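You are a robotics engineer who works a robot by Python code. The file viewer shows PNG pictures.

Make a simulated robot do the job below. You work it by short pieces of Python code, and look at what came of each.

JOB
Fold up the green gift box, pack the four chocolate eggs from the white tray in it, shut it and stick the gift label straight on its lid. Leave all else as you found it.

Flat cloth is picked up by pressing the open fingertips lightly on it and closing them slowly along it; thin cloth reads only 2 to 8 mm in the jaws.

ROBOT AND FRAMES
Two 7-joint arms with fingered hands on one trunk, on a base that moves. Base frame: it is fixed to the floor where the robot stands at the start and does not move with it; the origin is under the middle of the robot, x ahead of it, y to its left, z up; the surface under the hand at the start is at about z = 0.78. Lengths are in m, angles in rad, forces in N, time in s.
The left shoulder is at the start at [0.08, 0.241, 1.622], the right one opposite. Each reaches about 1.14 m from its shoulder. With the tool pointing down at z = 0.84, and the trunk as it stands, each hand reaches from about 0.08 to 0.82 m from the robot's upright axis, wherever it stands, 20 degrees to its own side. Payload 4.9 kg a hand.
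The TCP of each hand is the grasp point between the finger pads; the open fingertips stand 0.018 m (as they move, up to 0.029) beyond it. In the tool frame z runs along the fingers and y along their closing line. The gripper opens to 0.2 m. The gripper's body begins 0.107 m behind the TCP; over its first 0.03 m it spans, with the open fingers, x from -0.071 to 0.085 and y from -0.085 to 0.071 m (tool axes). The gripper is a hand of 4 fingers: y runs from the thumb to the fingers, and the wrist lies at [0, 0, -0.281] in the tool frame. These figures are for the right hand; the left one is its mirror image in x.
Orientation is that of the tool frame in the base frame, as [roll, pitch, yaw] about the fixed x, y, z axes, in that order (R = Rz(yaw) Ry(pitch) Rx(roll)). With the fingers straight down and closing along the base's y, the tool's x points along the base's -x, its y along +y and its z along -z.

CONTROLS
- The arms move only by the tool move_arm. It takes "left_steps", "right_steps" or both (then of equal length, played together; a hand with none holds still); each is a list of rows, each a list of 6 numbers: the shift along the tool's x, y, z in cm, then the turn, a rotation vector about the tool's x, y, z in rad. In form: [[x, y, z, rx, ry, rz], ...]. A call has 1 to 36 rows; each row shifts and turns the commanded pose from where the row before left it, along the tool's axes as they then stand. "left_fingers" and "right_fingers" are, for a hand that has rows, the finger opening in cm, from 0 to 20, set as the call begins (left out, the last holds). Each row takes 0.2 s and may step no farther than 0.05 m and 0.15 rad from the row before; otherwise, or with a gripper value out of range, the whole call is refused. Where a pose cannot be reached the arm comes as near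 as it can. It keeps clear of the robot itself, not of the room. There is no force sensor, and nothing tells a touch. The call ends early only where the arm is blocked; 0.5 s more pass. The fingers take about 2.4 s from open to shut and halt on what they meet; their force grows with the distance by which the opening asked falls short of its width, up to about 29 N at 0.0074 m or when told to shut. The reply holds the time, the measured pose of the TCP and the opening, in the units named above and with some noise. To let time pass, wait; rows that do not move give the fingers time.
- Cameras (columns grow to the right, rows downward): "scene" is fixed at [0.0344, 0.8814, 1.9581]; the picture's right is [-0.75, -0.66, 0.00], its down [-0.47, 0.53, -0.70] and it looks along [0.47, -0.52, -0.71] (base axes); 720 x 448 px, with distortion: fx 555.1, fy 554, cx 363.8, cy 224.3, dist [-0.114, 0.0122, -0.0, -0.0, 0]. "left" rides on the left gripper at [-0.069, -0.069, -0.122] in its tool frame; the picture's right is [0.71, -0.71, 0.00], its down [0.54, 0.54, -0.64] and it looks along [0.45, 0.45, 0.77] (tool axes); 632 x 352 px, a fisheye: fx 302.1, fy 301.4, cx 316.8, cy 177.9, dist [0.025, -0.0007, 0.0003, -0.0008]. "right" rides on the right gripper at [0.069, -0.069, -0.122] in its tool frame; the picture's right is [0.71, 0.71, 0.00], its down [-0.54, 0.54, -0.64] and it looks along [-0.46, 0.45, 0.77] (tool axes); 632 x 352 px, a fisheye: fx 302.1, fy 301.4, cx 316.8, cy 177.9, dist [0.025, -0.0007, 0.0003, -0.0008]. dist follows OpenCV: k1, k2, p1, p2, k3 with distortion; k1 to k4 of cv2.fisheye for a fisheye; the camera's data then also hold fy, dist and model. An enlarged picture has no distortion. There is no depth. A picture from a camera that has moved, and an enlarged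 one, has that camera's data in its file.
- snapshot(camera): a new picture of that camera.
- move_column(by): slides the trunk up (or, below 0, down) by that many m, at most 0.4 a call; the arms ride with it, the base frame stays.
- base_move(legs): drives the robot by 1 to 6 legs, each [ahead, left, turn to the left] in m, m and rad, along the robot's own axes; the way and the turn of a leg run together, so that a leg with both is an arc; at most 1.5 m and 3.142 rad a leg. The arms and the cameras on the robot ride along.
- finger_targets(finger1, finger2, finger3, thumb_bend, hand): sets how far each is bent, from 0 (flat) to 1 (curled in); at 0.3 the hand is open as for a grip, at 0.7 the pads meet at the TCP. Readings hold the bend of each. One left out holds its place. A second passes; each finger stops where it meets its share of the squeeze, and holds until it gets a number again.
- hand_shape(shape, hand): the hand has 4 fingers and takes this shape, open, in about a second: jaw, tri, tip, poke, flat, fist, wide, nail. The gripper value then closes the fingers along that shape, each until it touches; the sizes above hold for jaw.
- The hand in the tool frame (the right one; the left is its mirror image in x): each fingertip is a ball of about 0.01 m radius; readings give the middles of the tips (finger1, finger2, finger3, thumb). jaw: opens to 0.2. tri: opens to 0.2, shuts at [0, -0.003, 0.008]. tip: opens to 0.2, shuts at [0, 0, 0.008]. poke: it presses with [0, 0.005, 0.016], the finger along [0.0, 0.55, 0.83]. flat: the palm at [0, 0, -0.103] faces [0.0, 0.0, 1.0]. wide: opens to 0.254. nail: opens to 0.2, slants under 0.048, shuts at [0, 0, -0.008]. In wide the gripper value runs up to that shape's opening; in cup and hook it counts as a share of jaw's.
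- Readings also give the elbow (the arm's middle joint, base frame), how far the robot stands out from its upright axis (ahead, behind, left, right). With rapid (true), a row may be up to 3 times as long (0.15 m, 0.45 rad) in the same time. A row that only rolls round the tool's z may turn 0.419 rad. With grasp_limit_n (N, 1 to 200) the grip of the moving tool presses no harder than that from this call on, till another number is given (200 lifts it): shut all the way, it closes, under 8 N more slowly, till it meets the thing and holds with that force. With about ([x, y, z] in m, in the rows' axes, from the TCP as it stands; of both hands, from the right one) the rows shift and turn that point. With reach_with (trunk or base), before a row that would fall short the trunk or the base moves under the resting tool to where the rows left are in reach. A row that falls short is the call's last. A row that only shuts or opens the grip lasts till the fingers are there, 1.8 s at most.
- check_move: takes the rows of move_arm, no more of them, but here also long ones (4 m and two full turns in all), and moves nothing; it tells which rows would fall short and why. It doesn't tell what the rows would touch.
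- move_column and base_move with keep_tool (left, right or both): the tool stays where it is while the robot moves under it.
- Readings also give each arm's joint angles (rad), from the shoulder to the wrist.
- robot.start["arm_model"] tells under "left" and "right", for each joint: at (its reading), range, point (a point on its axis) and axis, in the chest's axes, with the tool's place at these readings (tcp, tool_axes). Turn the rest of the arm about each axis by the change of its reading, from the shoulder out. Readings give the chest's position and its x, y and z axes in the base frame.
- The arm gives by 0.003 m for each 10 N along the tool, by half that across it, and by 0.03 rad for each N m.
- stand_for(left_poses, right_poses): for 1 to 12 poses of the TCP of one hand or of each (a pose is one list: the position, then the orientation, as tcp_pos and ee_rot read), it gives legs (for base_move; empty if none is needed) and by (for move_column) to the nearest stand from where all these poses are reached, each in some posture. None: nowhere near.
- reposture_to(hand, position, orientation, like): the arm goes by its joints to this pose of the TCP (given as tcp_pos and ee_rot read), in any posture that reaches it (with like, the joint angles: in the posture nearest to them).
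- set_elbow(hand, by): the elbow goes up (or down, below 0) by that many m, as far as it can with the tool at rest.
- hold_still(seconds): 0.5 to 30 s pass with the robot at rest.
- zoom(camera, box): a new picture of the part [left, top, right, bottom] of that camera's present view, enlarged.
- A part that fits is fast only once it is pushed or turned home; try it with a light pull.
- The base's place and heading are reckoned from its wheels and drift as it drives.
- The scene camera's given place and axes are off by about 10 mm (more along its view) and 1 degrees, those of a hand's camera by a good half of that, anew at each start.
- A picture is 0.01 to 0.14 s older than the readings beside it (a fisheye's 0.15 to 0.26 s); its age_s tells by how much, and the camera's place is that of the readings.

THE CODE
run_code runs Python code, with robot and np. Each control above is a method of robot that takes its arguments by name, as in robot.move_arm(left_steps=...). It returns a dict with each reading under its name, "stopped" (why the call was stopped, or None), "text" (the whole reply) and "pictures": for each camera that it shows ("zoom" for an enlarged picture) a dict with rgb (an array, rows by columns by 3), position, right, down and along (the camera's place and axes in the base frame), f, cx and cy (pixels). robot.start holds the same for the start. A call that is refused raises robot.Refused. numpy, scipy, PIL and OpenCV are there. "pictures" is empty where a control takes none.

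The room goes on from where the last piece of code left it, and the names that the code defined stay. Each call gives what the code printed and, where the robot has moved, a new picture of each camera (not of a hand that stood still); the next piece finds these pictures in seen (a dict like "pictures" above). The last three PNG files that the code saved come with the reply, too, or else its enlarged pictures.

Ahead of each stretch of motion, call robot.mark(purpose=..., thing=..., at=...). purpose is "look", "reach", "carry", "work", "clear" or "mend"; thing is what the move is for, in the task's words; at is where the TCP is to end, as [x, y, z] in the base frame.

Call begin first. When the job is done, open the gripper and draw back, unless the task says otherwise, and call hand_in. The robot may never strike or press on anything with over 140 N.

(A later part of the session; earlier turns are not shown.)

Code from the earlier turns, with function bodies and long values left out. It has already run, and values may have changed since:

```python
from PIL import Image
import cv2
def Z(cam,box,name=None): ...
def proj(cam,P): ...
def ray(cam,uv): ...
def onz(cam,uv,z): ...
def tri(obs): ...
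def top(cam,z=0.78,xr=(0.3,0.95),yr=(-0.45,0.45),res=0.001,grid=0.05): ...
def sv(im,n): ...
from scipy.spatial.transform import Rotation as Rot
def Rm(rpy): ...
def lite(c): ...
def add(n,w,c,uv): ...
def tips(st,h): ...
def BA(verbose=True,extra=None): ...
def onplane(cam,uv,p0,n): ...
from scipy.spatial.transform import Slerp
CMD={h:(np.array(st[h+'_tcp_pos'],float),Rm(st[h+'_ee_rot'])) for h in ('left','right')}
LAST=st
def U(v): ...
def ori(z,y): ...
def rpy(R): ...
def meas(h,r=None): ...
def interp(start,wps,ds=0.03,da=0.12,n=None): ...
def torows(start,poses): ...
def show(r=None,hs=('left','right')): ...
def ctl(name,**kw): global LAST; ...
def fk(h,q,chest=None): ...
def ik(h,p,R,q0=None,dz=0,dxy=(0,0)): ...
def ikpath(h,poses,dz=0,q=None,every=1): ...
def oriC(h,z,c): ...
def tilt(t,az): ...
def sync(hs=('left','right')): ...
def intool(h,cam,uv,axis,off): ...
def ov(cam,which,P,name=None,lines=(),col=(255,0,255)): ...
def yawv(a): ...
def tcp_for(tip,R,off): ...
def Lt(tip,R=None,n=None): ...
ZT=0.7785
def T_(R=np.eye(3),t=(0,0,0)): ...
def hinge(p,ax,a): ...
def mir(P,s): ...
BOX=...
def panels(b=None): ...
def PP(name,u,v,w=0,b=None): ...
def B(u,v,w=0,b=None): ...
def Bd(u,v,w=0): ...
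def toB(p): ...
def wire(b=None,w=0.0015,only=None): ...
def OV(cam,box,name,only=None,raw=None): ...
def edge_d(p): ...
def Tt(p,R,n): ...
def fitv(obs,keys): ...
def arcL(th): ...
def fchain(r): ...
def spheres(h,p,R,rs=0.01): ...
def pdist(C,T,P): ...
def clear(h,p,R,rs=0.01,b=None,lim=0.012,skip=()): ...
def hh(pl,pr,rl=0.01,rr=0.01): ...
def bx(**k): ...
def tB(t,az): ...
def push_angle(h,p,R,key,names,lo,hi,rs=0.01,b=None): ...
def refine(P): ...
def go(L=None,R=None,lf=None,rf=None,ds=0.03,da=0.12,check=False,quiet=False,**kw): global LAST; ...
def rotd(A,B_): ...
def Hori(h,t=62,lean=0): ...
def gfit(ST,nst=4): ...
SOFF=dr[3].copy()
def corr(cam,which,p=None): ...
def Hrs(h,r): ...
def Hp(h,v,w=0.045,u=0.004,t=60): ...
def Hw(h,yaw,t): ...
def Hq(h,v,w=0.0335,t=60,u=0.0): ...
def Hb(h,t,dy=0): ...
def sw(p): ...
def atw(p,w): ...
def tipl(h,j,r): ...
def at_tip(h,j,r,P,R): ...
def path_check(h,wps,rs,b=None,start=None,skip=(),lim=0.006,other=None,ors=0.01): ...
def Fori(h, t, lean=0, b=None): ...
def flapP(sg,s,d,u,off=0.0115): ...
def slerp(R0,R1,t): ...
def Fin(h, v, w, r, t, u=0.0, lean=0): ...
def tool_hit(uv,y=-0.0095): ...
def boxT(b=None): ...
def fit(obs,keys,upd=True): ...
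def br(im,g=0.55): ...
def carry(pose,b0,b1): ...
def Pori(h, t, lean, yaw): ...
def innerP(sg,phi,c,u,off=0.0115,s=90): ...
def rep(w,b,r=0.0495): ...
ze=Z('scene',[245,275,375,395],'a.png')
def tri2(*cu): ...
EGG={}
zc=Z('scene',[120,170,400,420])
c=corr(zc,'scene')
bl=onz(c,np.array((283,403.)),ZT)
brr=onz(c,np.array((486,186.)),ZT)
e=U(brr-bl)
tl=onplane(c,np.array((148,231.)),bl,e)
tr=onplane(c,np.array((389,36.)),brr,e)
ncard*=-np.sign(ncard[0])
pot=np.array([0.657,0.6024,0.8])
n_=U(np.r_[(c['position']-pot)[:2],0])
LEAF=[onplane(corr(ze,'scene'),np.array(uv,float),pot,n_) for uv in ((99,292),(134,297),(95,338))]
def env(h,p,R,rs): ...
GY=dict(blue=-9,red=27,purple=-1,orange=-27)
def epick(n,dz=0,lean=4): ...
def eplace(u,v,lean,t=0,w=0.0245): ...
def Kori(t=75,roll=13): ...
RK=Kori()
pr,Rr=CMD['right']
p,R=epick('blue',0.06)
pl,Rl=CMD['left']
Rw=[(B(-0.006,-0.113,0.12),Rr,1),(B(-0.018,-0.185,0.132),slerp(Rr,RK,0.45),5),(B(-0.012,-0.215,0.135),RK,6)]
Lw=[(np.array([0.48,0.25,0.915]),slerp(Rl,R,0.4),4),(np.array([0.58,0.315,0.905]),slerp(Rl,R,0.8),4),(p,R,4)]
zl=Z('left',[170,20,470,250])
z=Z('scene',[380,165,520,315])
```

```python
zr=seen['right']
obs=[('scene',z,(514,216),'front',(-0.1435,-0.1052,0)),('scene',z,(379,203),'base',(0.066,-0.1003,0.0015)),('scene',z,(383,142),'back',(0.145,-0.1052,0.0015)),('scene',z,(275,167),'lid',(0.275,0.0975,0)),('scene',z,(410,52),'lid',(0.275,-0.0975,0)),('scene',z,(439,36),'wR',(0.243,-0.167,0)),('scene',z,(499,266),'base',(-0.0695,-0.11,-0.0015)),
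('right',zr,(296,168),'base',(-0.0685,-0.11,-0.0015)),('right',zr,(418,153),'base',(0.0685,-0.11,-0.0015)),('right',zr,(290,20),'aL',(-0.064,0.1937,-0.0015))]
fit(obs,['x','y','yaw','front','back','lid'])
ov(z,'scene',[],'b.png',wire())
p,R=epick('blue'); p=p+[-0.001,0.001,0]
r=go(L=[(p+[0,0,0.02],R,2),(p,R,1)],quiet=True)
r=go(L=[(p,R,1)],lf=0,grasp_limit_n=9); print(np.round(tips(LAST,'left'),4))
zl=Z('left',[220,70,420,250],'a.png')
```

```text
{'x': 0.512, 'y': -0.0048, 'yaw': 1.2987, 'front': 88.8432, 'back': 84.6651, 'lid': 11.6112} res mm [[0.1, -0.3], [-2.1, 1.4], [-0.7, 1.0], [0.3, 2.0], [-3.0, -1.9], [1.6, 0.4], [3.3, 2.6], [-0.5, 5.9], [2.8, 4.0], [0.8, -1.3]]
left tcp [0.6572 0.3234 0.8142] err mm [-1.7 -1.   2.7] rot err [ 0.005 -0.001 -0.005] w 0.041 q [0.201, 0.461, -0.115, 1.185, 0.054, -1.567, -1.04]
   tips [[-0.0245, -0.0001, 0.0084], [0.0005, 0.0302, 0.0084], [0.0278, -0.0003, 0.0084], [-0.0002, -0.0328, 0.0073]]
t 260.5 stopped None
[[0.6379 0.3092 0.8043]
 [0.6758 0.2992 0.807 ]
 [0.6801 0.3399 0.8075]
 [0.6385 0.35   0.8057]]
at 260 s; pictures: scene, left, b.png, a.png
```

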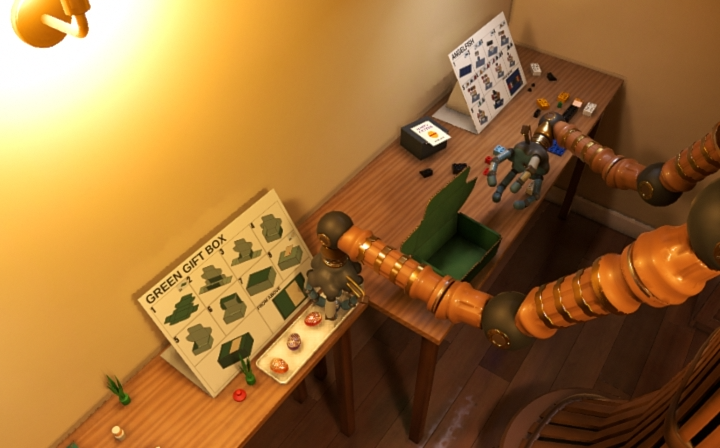

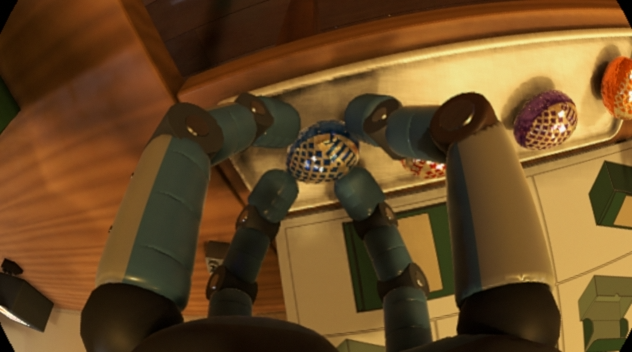

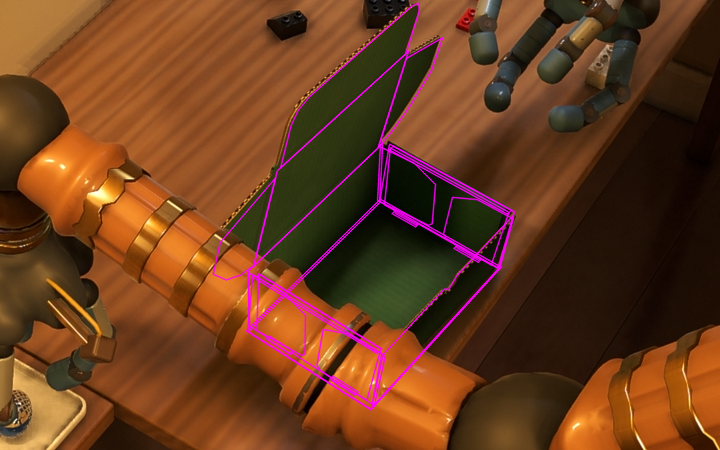

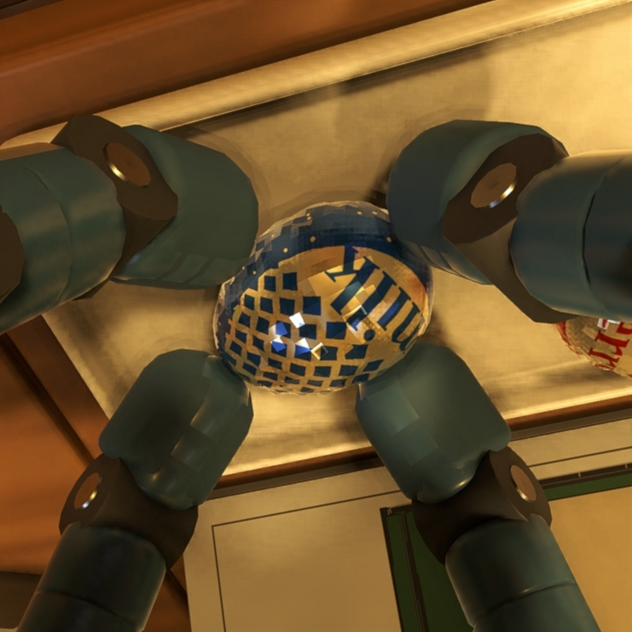

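```python
from scipy.interpolate import PchipInterpolator
BOX.update(x=0.514,y=-0.0048,yaw=1.2,front=88,back=85,lid=12.5)
def spl(h,wps,vmax=0.04,ease=(1,1),da=0.13,start=None):
    W=[start or CMD[h]]+[w[:2] for w in wps]; P=np.array([w[0] for w in W],float); Rs=Rot.from_matrix(np.array([w[1] for w in W]))
    ang=np.linalg.norm((Rs[:-1].inv()*Rs[1:]).as_rotvec(),axis=1); seg=np.maximum(np.linalg.norm(np.diff(P,axis=0),axis=1)/vmax,ang/da); t=np.r_[0,np.cumsum(np.maximum(seg,1e-3))]
    n=int(np.ceil(t[-1]+0.5*ease[0]+0.5*ease[1])); v=np.ones(n)
    if ease[0]: v[0]=0.5
    if ease[1]: v[-1]=0.45
    s=np.cumsum(v)/v.sum()*t[-1]; s=np.minimum(s,t[-1]); f=PchipInterpolator(t,P); g=Slerp(t,Rs)
    return [(f(x),g(x).as_matrix(),1) for x in s]
def pcheck(h,rows,rs,lim=0.008,skip=(),envc=True,b=None):
    out=[]
    for k,w in enumerate(rows):
        c_=clear(h,w[0],w[1],rs,b,lim,skip); e_=env(h,w[0],w[1],rs) if envc else None
        o=hh(w[:2],CMD['right'],rs,0.045) if h=='left' else hh(CMD['left'],w[:2],0.04,rs)
        if c_ or (e_ and (e_[1]<15 or e_[4]<15)) or o[0]<25: out.append((k,np.round(toB(w[0]),3).tolist(),c_,e_ if e_ and (e_[1]<15 or e_[4]<15) else '',o if o[0]<25 else ''))
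    print(len(rows),'rows'); [print('  ',*x) for x in out]
def carry_rows(pk,pc,lean_top):
    Rt=Pori('left',0,lean_top,BOX['yaw']); uvw=toB(pc[0]); ax=pc[1][:,2]
    W=[(pk[0]+[-0.004,0,0.05],pk[1]),(np.array([0.565,max(0.29,pk[0][1]-0.1),0.912]),slerp(pk[1],Rt,0.4)),(np.array([0.492,0.2,0.92]),slerp(pk[1],Rt,0.75)),(B(-0.022,uvw[1]+0.035,0.128),Rt),(B(uvw[0]-0.055*np.tan(np.deg2rad(lean_top))*0.8,uvw[1],uvw[2]+0.055),slerp(Rt,pc[1],0.5)),pc]
    return spl('left',W)
pc=eplace(0.030,-0.036,21,w=0.0265); rows=carry_rows(CMD['left'],pc,21); pcheck('left',rows,0.031)
go(L=rows,check=True)
robot.mark(purpose='carry',thing='blue chocolate egg',at=pc[0].tolist())
r=go(L=rows); print(np.round([toB(t) for t in tips(LAST,'left')],4))
zr=Z('right',[250,0,460,160]); sv(br(zr['rgb']),'b.png')
```

```text
17 rows
   16 [0.027, -0.036, 0.034] {'base': (4, 'f1.2'), 'back': (8, 'f2.2'), 'table': (7, 'f1.2')}  
17 rows; every row is in reach
left fingertips at the last pose, as now bent (base frame): [[0.527, -0.058, 0.797], [0.563, -0.061, 0.812], [0.561, -0.02, 0.811], [0.521, -0.017, 0.796]]
left tcp [ 0.5394 -0.0373  0.8118] err mm [-2.5  2.9 -0.7] rot err [ 0.005 -0.006 -0.005] w 0.0 q [-0.194, 0.175, -0.431, 1.557, -0.157, -1.419, -0.136]
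   tips [[-0.0079, -0.0002, 0.0099], [0.0002, 0.0114, 0.0105], [0.0085, 0.0, 0.01], [-0.0004, -0.0107, 0.0092]]
t 264.5 stopped None
[[ 0.023  -0.0384  0.022 ]
 [ 0.0361 -0.041   0.0265]
 [ 0.034  -0.027   0.0262]
 [ 0.0208 -0.0257  0.0219]]
at 264 s; pictures: scene, left, b.png
```

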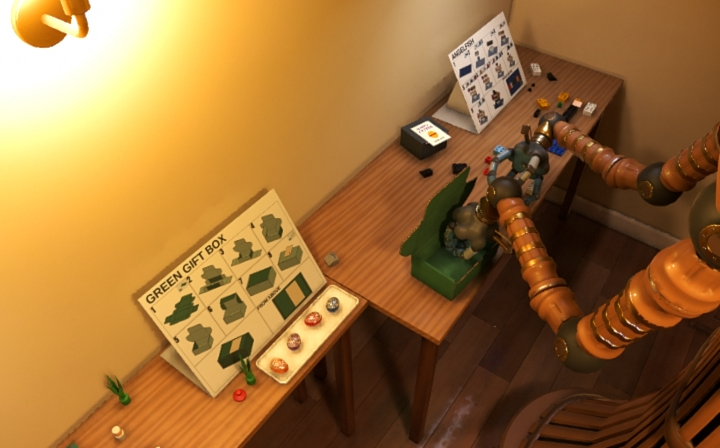

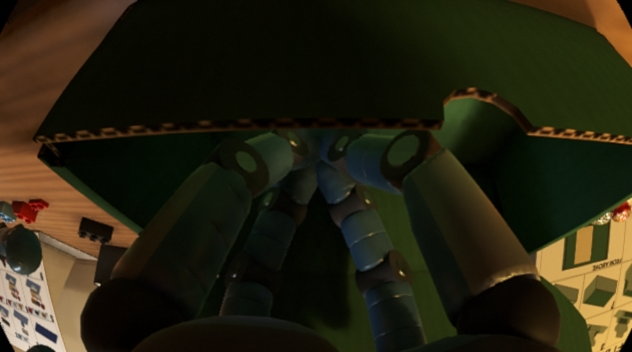

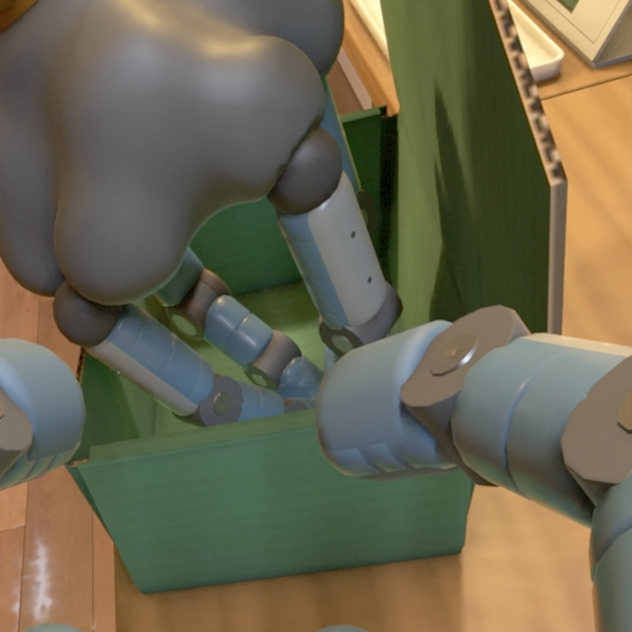

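```python
s=robot.snapshot(camera='scene')['pictures']['scene']; Image.fromarray(s['rgb']).save('a.png')
c=corr(s,'scene'); print([ (n,proj(c,EGG[n]['p']).round(1)) for n in EGG])
```

```text
[('blue', array([333.5, 303.8])), ('red', array([313.4, 319. ])), ('purple', array([294. , 341.9])), ('orange', array([279. , 365.8]))]
at 264 s; pictures: a.png
```

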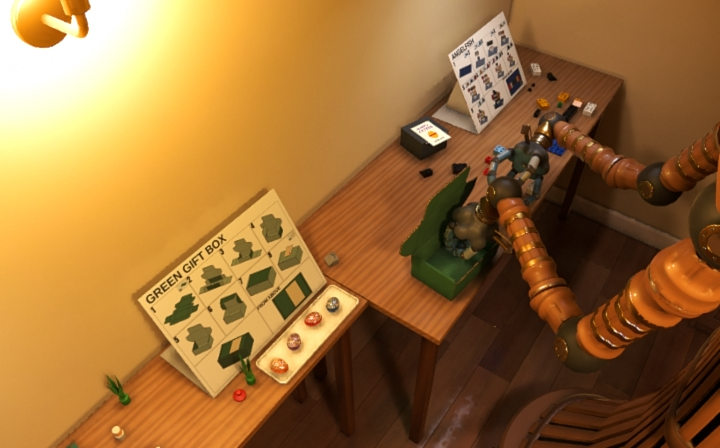

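```python
z=Z('scene',[255,275,375,395])
P=[EGG[n]['p'] for n in EGG]
L=[]
for n,e in EGG.items():
    a=yawv(e['ang']); L.append((e['p']-a*e['a'],e['p']+a*e['a']))
ov(z,'scene',P,'a.png',L)
z2=Z('scene',[300,280,360,335]); ov(z2,'scene',P,'b.png',L)
z3=Z('scene',[130,180,340,400],'c.png')
```

```text
at 264 s; pictures: a.png, b.png, c.png
```

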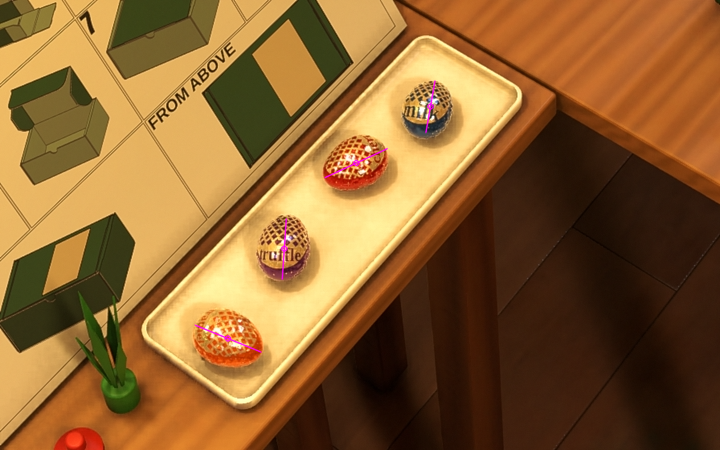

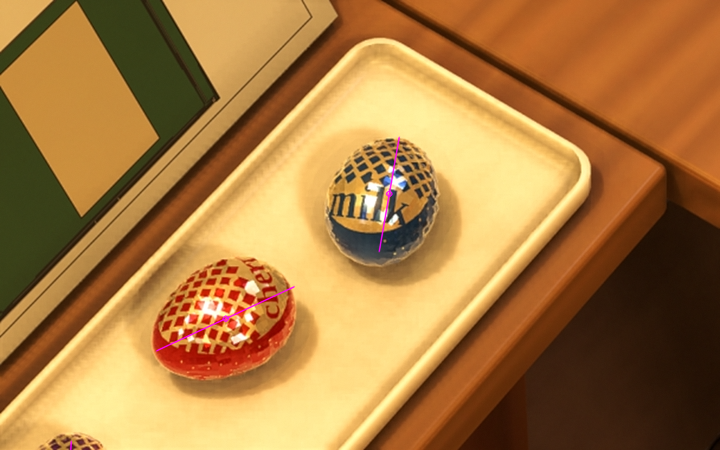

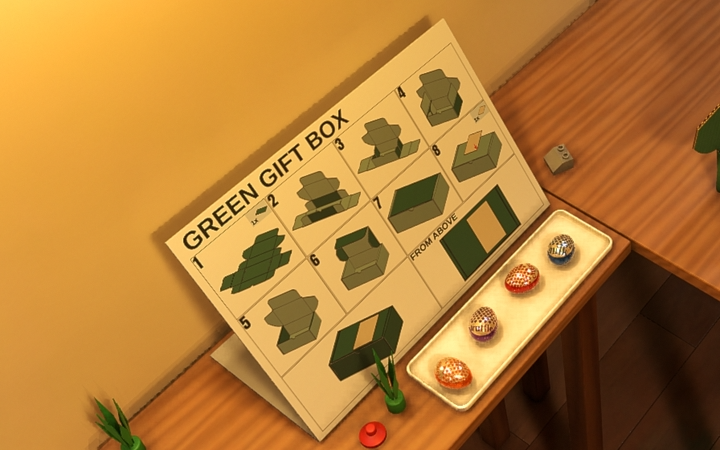

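```python
c=corr(z2,'scene')
p=onz(c,np.array([382.,202]),0.801); print(p, EGG['blue']['p'], proj(c,EGG['blue']['p']), proj(c,EGG['red']['p']))
print(onz(c,np.array([225.,318]),0.801))
print(onz(c,np.array([397.,139]),0.801)-onz(c,np.array([370.,266]),0.801))
print(LAST['left_fingertips'],LAST['left_grip_width'])
```

```text
[0.65970544 0.32721347 0.801     ] [0.6604307  0.32339255 0.801     ] [388.84098192 193.31532281] [225.20698253 318.1575679 ]
[0.66523065 0.39046309 0.801     ]
[ 0.02762609 -0.04055303  0.        ]
[[-0.0079, -0.0002, 0.0099], [0.0002, 0.0114, 0.0105], [0.0085, 0.0, 0.01], [-0.0004, -0.0107, 0.0092]] 0.0
at 264 s; pictures: none, as the robot has not moved
```

```python
EGG['blue']['p']=np.array([0.6597,0.3272,0.801]); EGG['blue']['ang']=-55.5; GY['blue']=-10
def back_rows(pc,pk,lean_top):
    Rt=Pori('left',0,lean_top,BOX['yaw']); uvw=toB(pc[0])
    W=[(B(uvw[0]-0.055*np.tan(np.deg2rad(lean_top))*0.8,uvw[1],uvw[2]+0.055),slerp(Rt,pc[1],0.5)),(B(-0.022,uvw[1]+0.035,0.128),Rt),(np.array([0.492,0.2,0.92]),slerp(pk[1],Rt,0.75)),(np.array([0.565,max(0.29,pk[0][1]-0.1),0.912]),slerp(pk[1],Rt,0.4)),(pk[0]+[-0.004,0,0.05],pk[1]),pk]
    return spl('left',W)
pk=epick('blue',-0.008,3)
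rows=back_rows(CMD['left'],pk,18)
pcheck('left',rows[:3],0.02); pcheck('left',rows[3:],0.039)
print([np.round(pk[0]+pk[1]@tipl('left',j,0.039),4) for j in range(4)])
go(L=rows,check=True)
```

```text
3 rows
14 rows
   13 [0.152, 0.329, 0.025] {'table': (4, 'f1.2')}  
[array([0.6278, 0.3048, 0.7934]), array([0.6821, 0.2953, 0.7963]), array([0.6916, 0.3496, 0.7968]), array([0.6374, 0.3591, 0.7939])]
17 rows; every row is in reach
left fingertips at the last pose, as now bent (base frame): [[0.653, 0.322, 0.795], [0.666, 0.318, 0.794], [0.667, 0.332, 0.796], [0.653, 0.336, 0.796]]
at 264 s; pictures: scene
```

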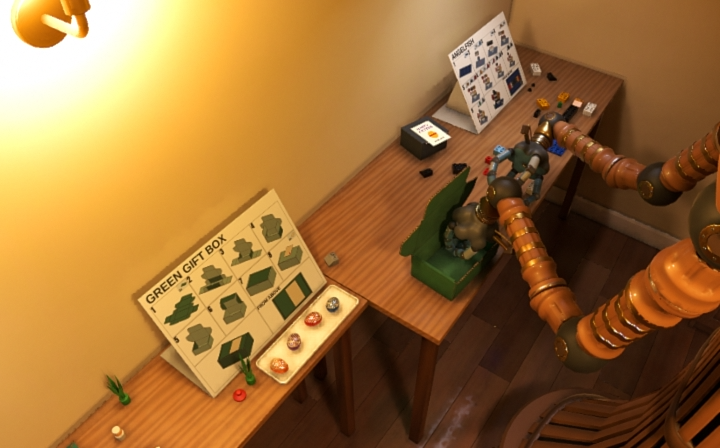

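```python
c=corr(z,'scene')
print([onz(c,np.array(u,float),0.79).round(4) for u in [(422,30),(528,98),(243,413),(136,335)]])
P=[pk[0]+pk[1]@tipl('left',j,0.039) for j in range(4)]
for n in ['red','purple','orange']:
    q=epick(n,-0.008,3); P+=[q[0]+q[1]@tipl('left',j,0.039) for j in range(4)]
ov(z,'scene',P,'a.png')
```

```text
[array([0.7175, 0.2735, 0.79  ]), array([0.62  , 0.2673, 0.79  ]), array([0.5905, 0.5621, 0.79  ]), array([0.6814, 0.5712, 0.79  ])]
at 264 s; pictures: a.png
```

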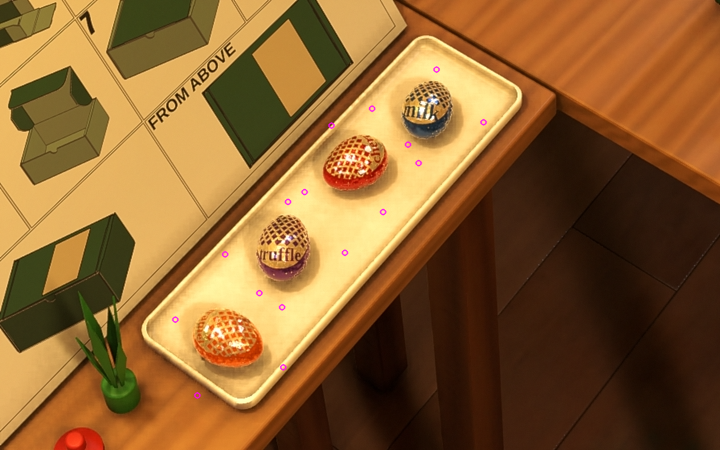

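```python
robot.mark(purpose='mend',thing='blue chocolate egg',at=pk[0].round(3).tolist())
r=go(L=rows,lf=5.6)
print([np.round(t,4) for t in tips(LAST,'left')])
```

```text
left tcp [0.6595 0.3304 0.8051] err mm [0.2 3.2 1.6] rot err [ 0.004 -0.005 -0.001] w 0.0558 q [0.195, 0.478, -0.096, 1.136, 0.049, -1.552, -1.07]
   tips [[-0.0356, 0.0002, 0.0073], [-0.0003, 0.0377, 0.0079], [0.037, 0.0008, 0.0074], [-0.0001, -0.0378, 0.0079]]
t 268.3 stopped None
[array([0.6309, 0.3099, 0.7961]), array([0.6812, 0.2993, 0.7983]), array([0.6907, 0.3509, 0.7995]), array([0.6383, 0.3614, 0.7961])]
at 268 s; pictures: scene, left
```

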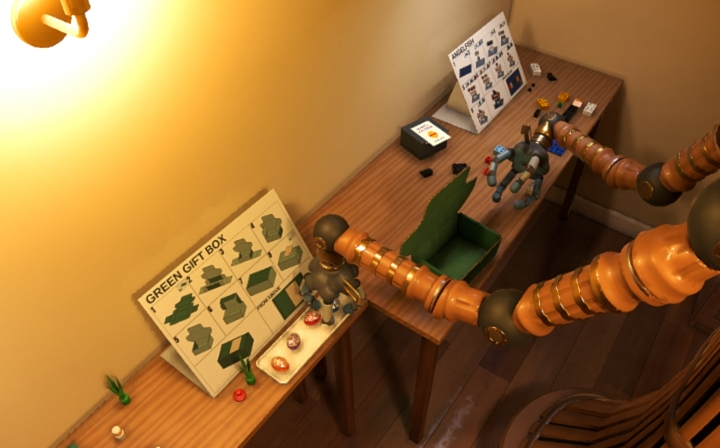

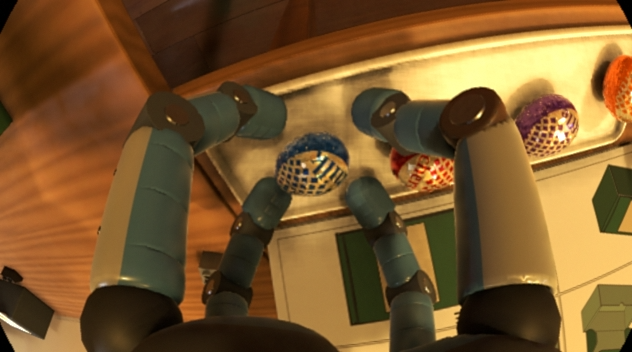

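```python
zl=Z('left',[226,70,406,230])
T=tips(LAST,'left')
ov(zl,'left',list(T)+[EGG['blue']['p']],'a.png')
zl2=Z('left',[350,20,632,230]); ov(zl2,'left',[EGG[n]['p'] for n in EGG],'b.png')
zs=Z('scene',[255,275,375,395]); ov(zs,'scene',list(T)+[EGG[n]['p'] for n in EGG],'c.png')
```

```text
at 272 s; pictures: a.png, b.png, c.png
```

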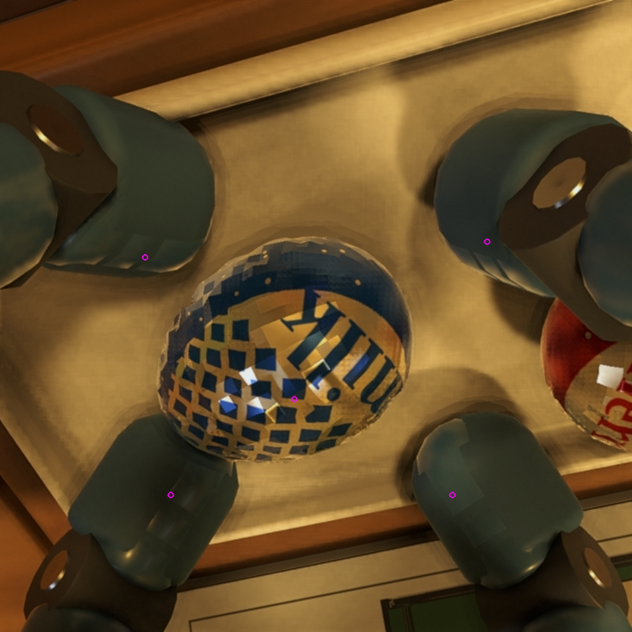

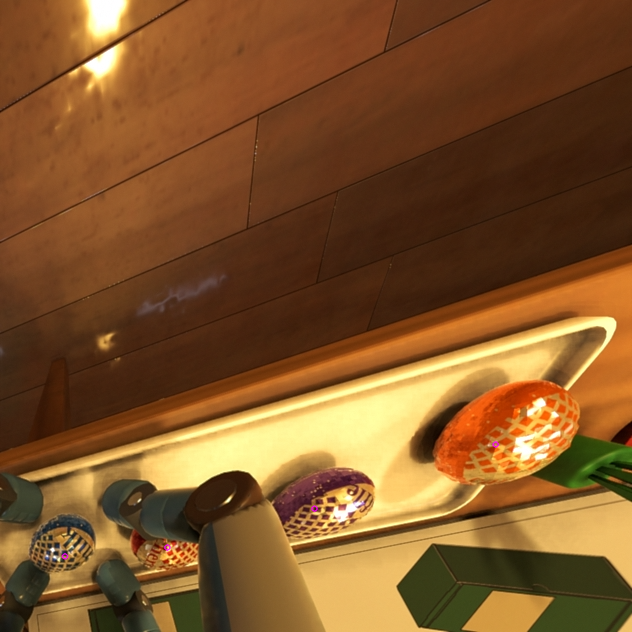

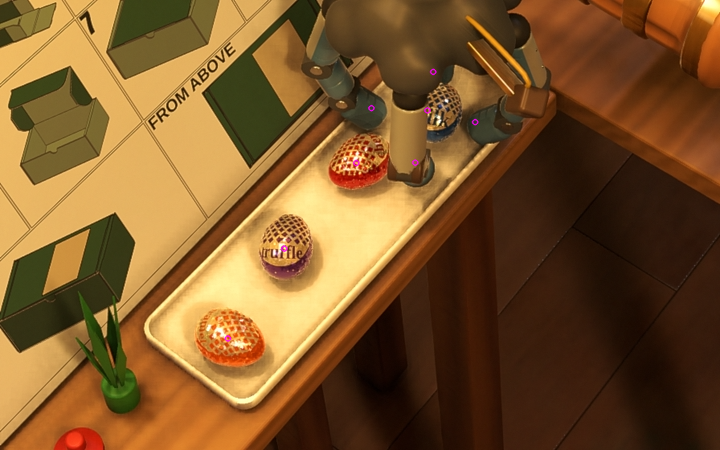

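```python
r=robot.snapshot(camera='left'); print(r['text'][:1500])
```

```text
taken
at 276 s; pictures: none, as the robot has not moved
```

```python
zl=Z('left',[226,70,406,230],'a.png')
print(zl['position'],zl['along'], seen['left']['position'] if 'left' in seen else None)
p,R=meas('left'); print(p+R@[-0.069,-0.069,-0.122])
zs=Z('scene',[300,270,370,335],'b.png')
print(SOFF)
print([k for k in r.keys()])
```

```text
[0.5557 0.3482 0.9206] [ 0.6751 -0.1112 -0.7293] [0.5576 0.3487 0.9226]
[0.55661991 0.34704484 0.92148143]
[ 0.00227119 -0.00175387  0.00280993]
['stopped', 'text', 'taken', 'pictures']
at 277 s; pictures: a.png, b.png
```

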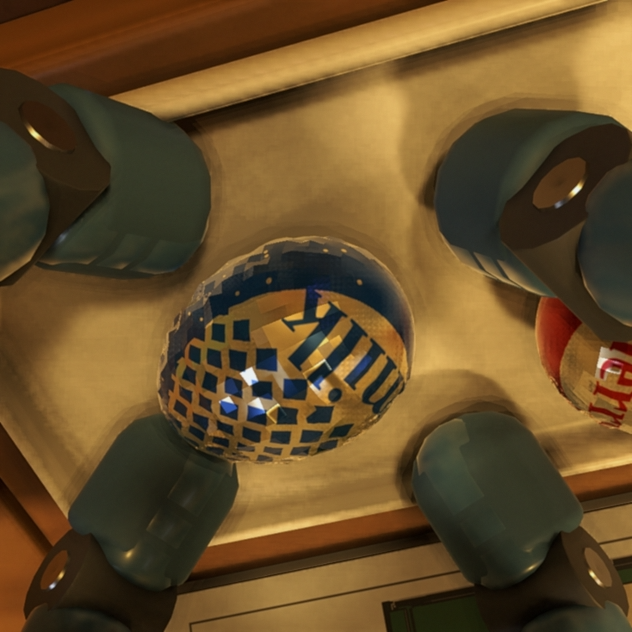

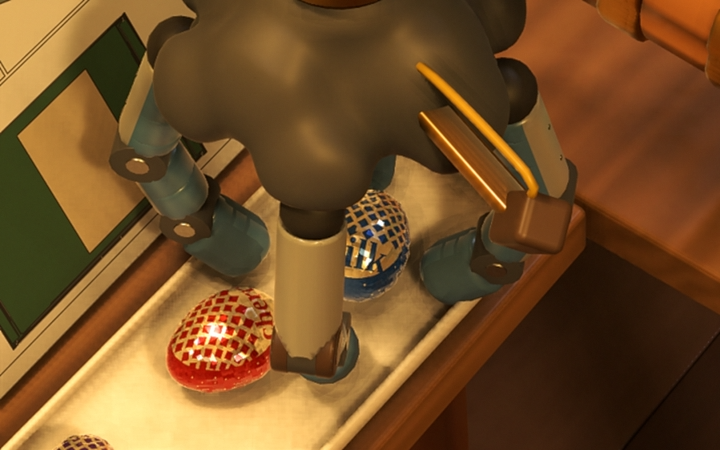

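```python
cl=corr(zl,'left'); cs=corr(zs,'scene')
print(tri2((cl,(286,350)),(cs,(363,244))))
print(onz(cl,np.array([286.,350]),0.801),onz(cs,np.array([363.,244]),0.801))
print(CMD['left'][0]+CMD['left'][1]@[0,0,0.008])
# size check -> distance
for a,b in [((158,385),(413,320)),((268,242),(303,459))]:
    d1=ray(cl,np.array(a,float)); d2=ray(cl,np.array(b,float)); print(np.arccos(d1@d2/np.linalg.norm(d1)/np.linalg.norm(d2)))
```

```text
(array([0.6512, 0.3257, 0.8005]), [2.4, 2.4])
[0.64816359 0.32736873 0.801     ] [0.65322781 0.32398637 0.801     ]
[0.6597 0.3272 0.7955]
0.26373814441790905
0.22013083846684234
at 277 s; pictures: none, as the robot has not moved
```

```python
robot.mark(purpose='reach',thing='blue chocolate egg',at=pk[0].round(3).tolist())
r=go(L=[(CMD['left'][0],CMD['left'][1],1)],lf=0,grasp_limit_n=9)
print([np.round(t,4) for t in tips(LAST,'left')])
zl=Z('left',[226,70,406,230],'a.png')
zs=Z('scene',[300,270,370,335],'b.png')
```

```text
left tcp [0.6583 0.3289 0.8044] err mm [-1.   1.7  0.9] rot err [ 0.006 -0.004 -0.003] w 0.0393 q [0.195, 0.478, -0.098, 1.134, 0.047, -1.552, -1.068]
   tips [[-0.0311, -0.0002, 0.0082], [0.0009, 0.03, 0.0074], [0.0218, 0.0002, 0.0091], [-0.0003, -0.0314, 0.0081]]
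t 278.4 stopped None
[array([0.6331, 0.3114, 0.7947]), array([0.6765, 0.3048, 0.7979]), array([0.6768, 0.3412, 0.7964]), array([0.6406, 0.3546, 0.7954])]
at 278 s; pictures: scene, left, a.png, b.png
```

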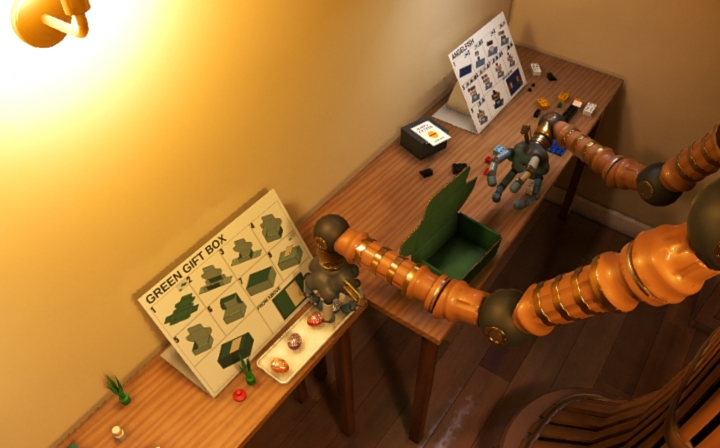

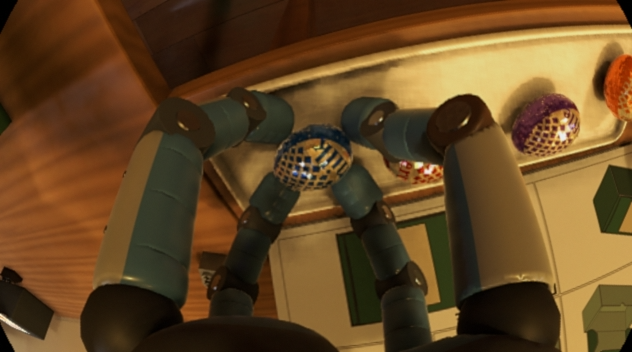

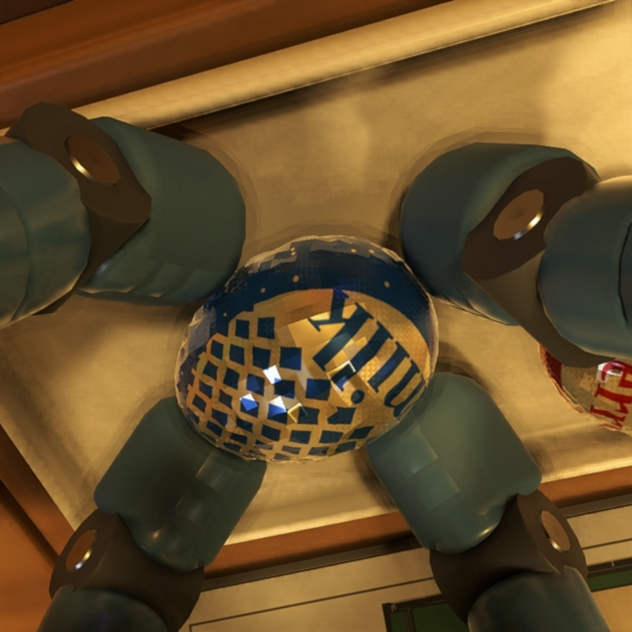

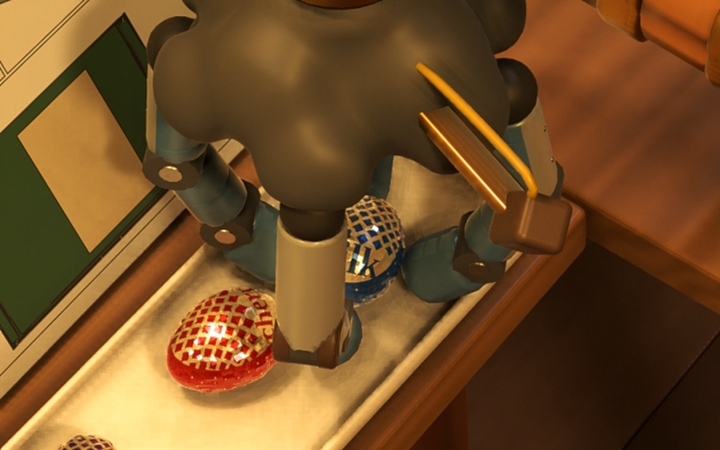

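```python
pc=eplace(0.030,-0.036,21,w=0.020)
robot.mark(purpose='carry',thing='blue chocolate egg',at=pc[0].round(3).tolist())
rows=spl('left',[(pk[0]+[-0.004,0,0.055],pk[1])],vmax=0.025,ease=(1,0))
r=go(L=rows)
zl=Z('left',[226,70,406,230],'a.png')
zs=Z('scene',[270,240,370,335],'b.png')
```

```text
left tcp [0.6554 0.3317 0.8575] err mm [ 0.1  4.5 -1. ] rot err [ 0.007 -0.005 -0.002] w 0.0339 q [0.201, 0.468, -0.098, 1.279, 0.047, -1.682, -1.068]
   tips [[-0.0167, 0.0006, 0.0024], [0.0004, 0.0157, 0.0021], [0.0069, 0.0001, 0.0022], [0.0, -0.0225, 0.0043]]
t 279.5 stopped None
at 280 s; pictures: scene, left, a.png, b.png
```

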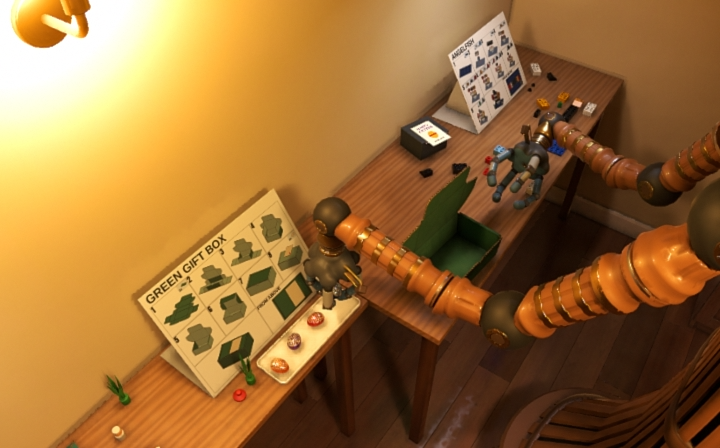

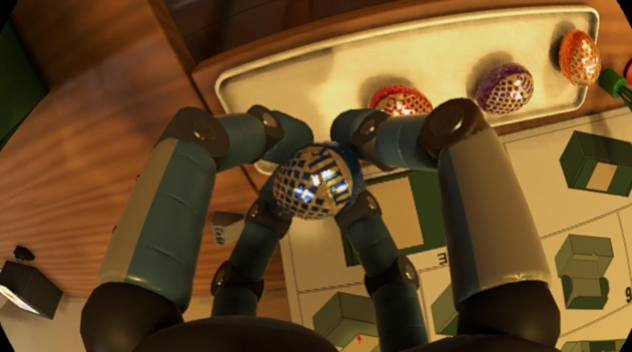

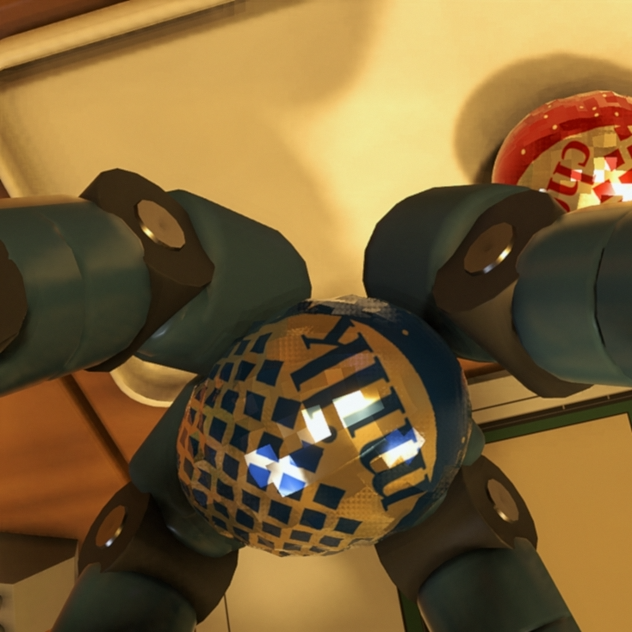

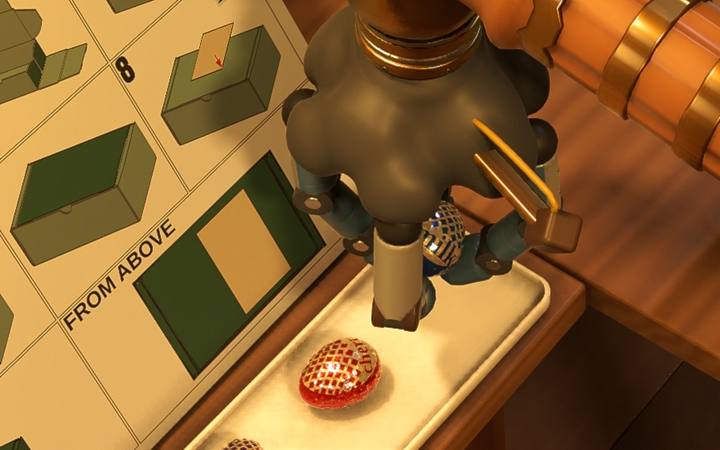

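```python
zl=Z('left',[226,70,406,230],'a.png')
zs=Z('scene',[300,255,360,315],'b.png')
cl=corr(zl,'left')
print(LAST['text'][:1800])
```

```text
t: 279.5
left_tcp_pos: [0.6554, 0.3317, 0.8575]
left_ee_rot: [3.114, -0.051, 0.609]
left_grip_width: 0.0339
left_shape: jaw
left_bend: [0.69, 0.7, 0.73, 0.63]
left_fingertips: [[-0.0167, 0.0006, 0.0024], [0.0004, 0.0157, 0.0021], [0.0069, 0.0001, 0.0022], [0.0, -0.0225, 0.0043]]
left_joint angles: [0.201, 0.468, -0.098, 1.279, 0.047, -1.682, -1.068]
left_elbow: [0.2238, 0.2844, 1.1089]
right_tcp_pos: [0.5094, -0.2186, 0.9161]
right_ee_rot: [-1.87, -0.529, 0.238]
right_grip_width: 0.0702
right_shape: jaw
right_bend: [0.56, 0.56, 0.56, 0.56]
right_fingertips: [[0.0439, 0.0005, 0.0084], [0.0002, 0.0443, 0.0081], [-0.0445, 0.0003, 0.0084], [0.0001, -0.0449, 0.0085]]
right_joint angles: [0.44, 0.342, -0.019, 1.1, 1.223, -2.016, 0.742]
right_elbow: [0.1593, -0.3207, 1.0829]
left joints allow a turn about the tool's z of: [2.094, -4.363]
trunk travel left (down, up): [-0.509, 0.331]
robot x, y, heading: [-0.092, 0.0017, -0.001]
stands out: [0.811, 0.3, 0.404, 0.547]
chest position: [-0.0859, -0.0002, 1.4907]
chest axes: [[1.0, -0.0012, -0.0042], [0.0012, 1.0, 0.0003], [0.0042, -0.0003, 1.0]]
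at 280 s; pictures: a.png, b.png
```

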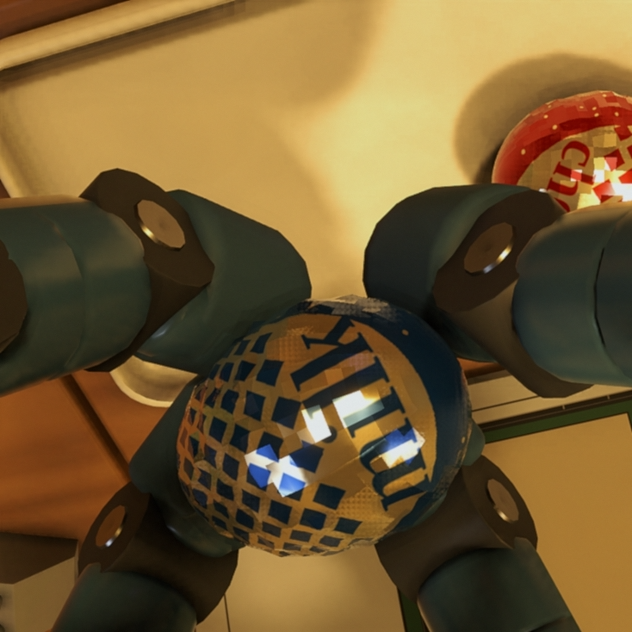

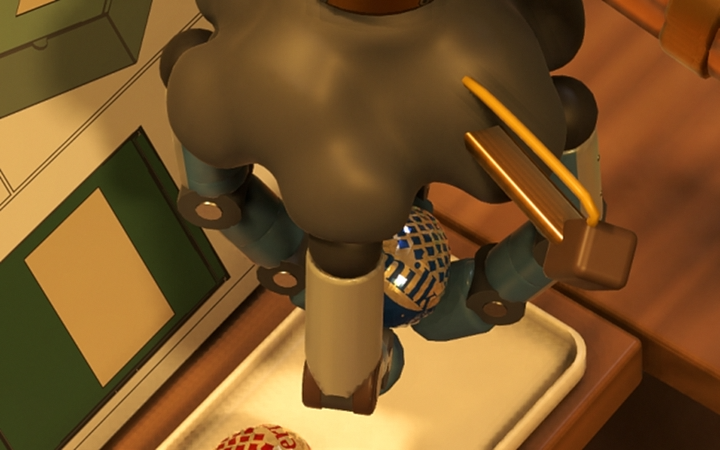

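```python
def carry_rows(pk,pc,lean_top,first=True,vmax=0.035):
    Rt=Pori('left',0,lean_top,BOX['yaw']); uvw=toB(pc[0])
    W=[(pk[0]+[-0.004,0,0.055],pk[1]),(np.array([0.565,max(0.29,pk[0][1]-0.1),0.912]),slerp(pk[1],Rt,0.4)),(np.array([0.492,0.2,0.92]),slerp(pk[1],Rt,0.75)),(B(-0.022,uvw[1]+0.035,0.128),Rt),(B(uvw[0]-0.055*np.tan(np.deg2rad(lean_top))*0.8,uvw[1],uvw[2]+0.055),slerp(Rt,pc[1],0.5)),(pc[0]-0.008*pc[1][:,2],pc[1])]
    return spl('left',W[0 if first else 1:],vmax=vmax)+[(pc[0],pc[1],1)]
pc=eplace(0.030,-0.036,21,w=0.024)
rows=carry_rows(pk,pc,18,False)
pcheck('left',rows,0.02); pcheck('left',rows[-1:],0.039)
r=go(L=rows)
zl=Z('left',[176,40,456,280],'a.png')
```

```text
18 rows
   17 [0.027, -0.036, 0.031] {'base': (4, 'f1.2'), 'table': (7, 'f1.2')}  
1 rows
   0 [0.027, -0.036, 0.031] {'base': (0, 'f1.2'), 'back': (2, 'f3.2'), 'lid': (6, 'f2.0'), 'bR': (6, 'f1.0'), 'table': (3, 'f1.2')}  
left tcp [ 0.5395 -0.0411  0.8082] err mm [-2.4 -0.9 -1.8] rot err [ 0.004 -0.    -0.007] w 0.0056 q [-0.218, 0.178, -0.408, 1.545, -0.155, -1.414, -0.138]
   tips [[-0.01, -0.0006, 0.0051], [-0.0012, 0.0132, 0.0078], [0.0046, -0.0008, 0.0087], [0.0004, -0.0139, 0.0081]]
t 283.6 stopped None
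at 284 s; pictures: scene, left, a.png
```

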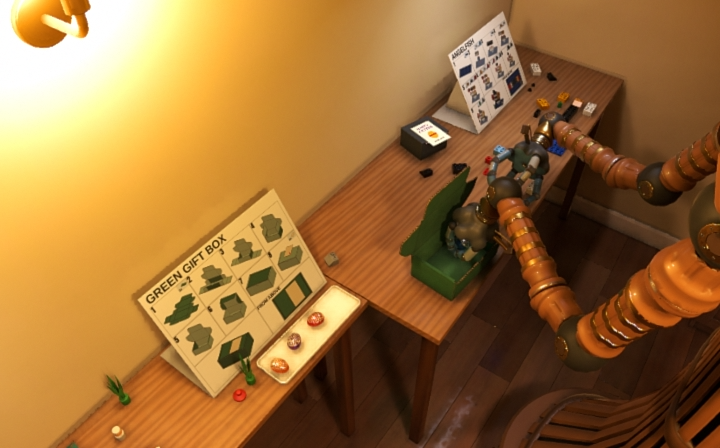

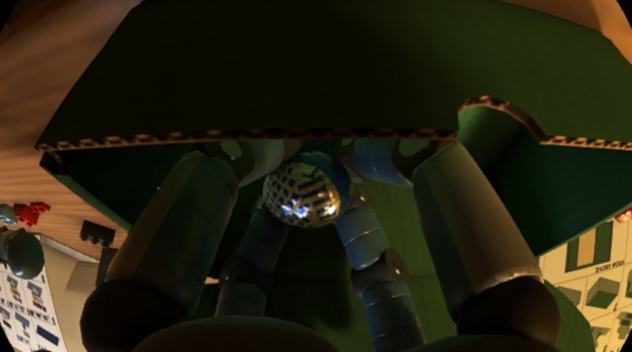

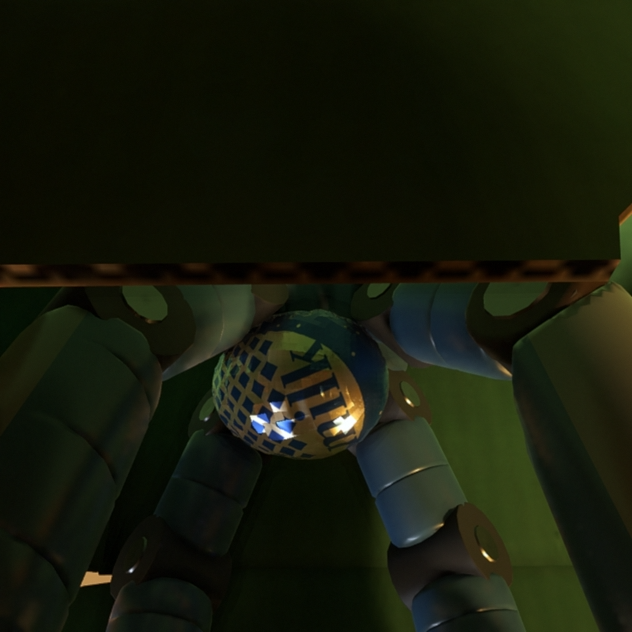

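```python
def eggfit(cam,which,p0,z=0.801,name=None):
    # segment the egg against the cream tray and fit an ellipsoid outline
    im=cam['rgb'].astype(float); c=corr(cam,which)
    return c
z=Z('scene',[262,300,342,385],'a.png')
P=[EGG[n]['p'] for n in ['red','purple','orange']]
def ell(e,n=60):
    a=yawv(e['ang']); b=yawv(e['ang']+90); return a,b
def outline(c,p,ang,a=0.0235,b=0.0178):
    R=np.stack([yawv(ang),yawv(ang+90),[0,0,1.]],1); S=np.diag([a,b,b])
    o=np.linalg.inv(S)@R.T@(c['position']-p); d=np.linalg.norm(o); n=o/d
    e1=U(np.cross(n,[0.3,0.2,1])); e2=np.cross(n,e1); t=np.linspace(0,2*np.pi,50)
    Q=n/d+np.sqrt(1-1/d**2)*(np.cos(t)[:,None]*e1+np.sin(t)[:,None]*e2)
    return proj(c,p+Q@S@R.T)
def ovegg(cam,which,names,name,g=1):
    im=np.ascontiguousarray(np.clip(cam['rgb']*float(g),0,255).astype(np.uint8)); c=corr(cam,which)
    for n in names:
        u=outline(c,EGG[n]['p'],EGG[n]['ang']); cv2.polylines(im,[np.round(u*16).astype(np.int32)],False,(0,255,255),1,cv2.LINE_AA,4)
    Image.fromarray(im).save(name)
ovegg(z,'scene',['red','purple','orange'],'a.png')
```

```text
at 284 s; pictures: a.png
```

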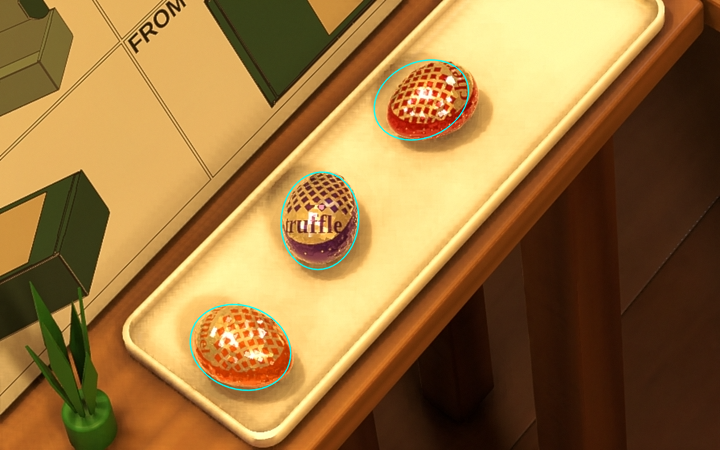

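```python
c=corr(z,'scene')
for n,uv in [('red',(433,100.5)),('purple',(322,220)),('orange',(243,347))]:
    EGG[n]['p']=onz(c,np.array(uv,float),0.801); print(n,EGG[n]['p'])
def back_rows(pc,pk,lean_top,vmax=0.04,h=0.05):
    Rt=Pori('left',0,lean_top,BOX['yaw']); uvw=toB(pc[0])
    W=[(B(uvw[0]-0.055*np.tan(np.deg2rad(lean_top))*0.8,uvw[1],uvw[2]+0.055),slerp(Rt,pc[1],0.5)),(B(-0.022,uvw[1]+0.035,0.128),Rt),(np.array([0.492,0.2,0.92]),slerp(pk[1],Rt,0.75)),(np.array([0.565,max(0.29,pk[0][1]-0.1),0.912]),slerp(pk[1],Rt,0.4)),(pk[0]+[-0.003,0,h],pk[1])]
    return spl('left',W,vmax=vmax,start=pc)
pk=epick('red',-0.006,3)
p1=(CMD['left'][0]+[0,0,0.0025],CMD['left'][1])
rows=back_rows(p1,pk,18)
pcheck('left',rows+[pk],0.039)
robot.mark(purpose='clear',thing='blue chocolate egg',at=p1[0].round(3).tolist())
r=go(L=[(p1[0],p1[1],4)],lf=5.8)
zl=Z('left',[176,40,456,280]); Image.fromarray(br(zl['rgb'],2)).save('a.png') if True else None
```

```text
red [0.66038433 0.38710818 0.801     ]
purple [0.65145378 0.46789501 0.801     ]
orange [0.62961625 0.53639808 0.801     ]
17 rows
   0 [0.024, -0.036, 0.055] {'back': (8, 'f2.2'), 'lid': (6, 'f2.0'), 'aR': (6, 'f1.0'), 'bR': (6, 'f1.0')}  
   16 [0.154, 0.389, 0.027] {'table': (6, 'f4.2')}  
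left tcp [ 0.5405 -0.041   0.8113] err mm [-1.4 -0.8 -1.2] rot err [ 0.004 -0.    -0.007] w 0.0563 q [-0.216, 0.178, -0.407, 1.55, -0.154, -1.417, -0.141]
   tips [[-0.0372, 0.0, 0.0074], [-0.0001, 0.0377, 0.0079], [0.0378, -0.0007, 0.0076], [-0.0001, -0.0363, 0.0076]]
t 285.5 stopped None
at 286 s; pictures: scene, left, a.png
```

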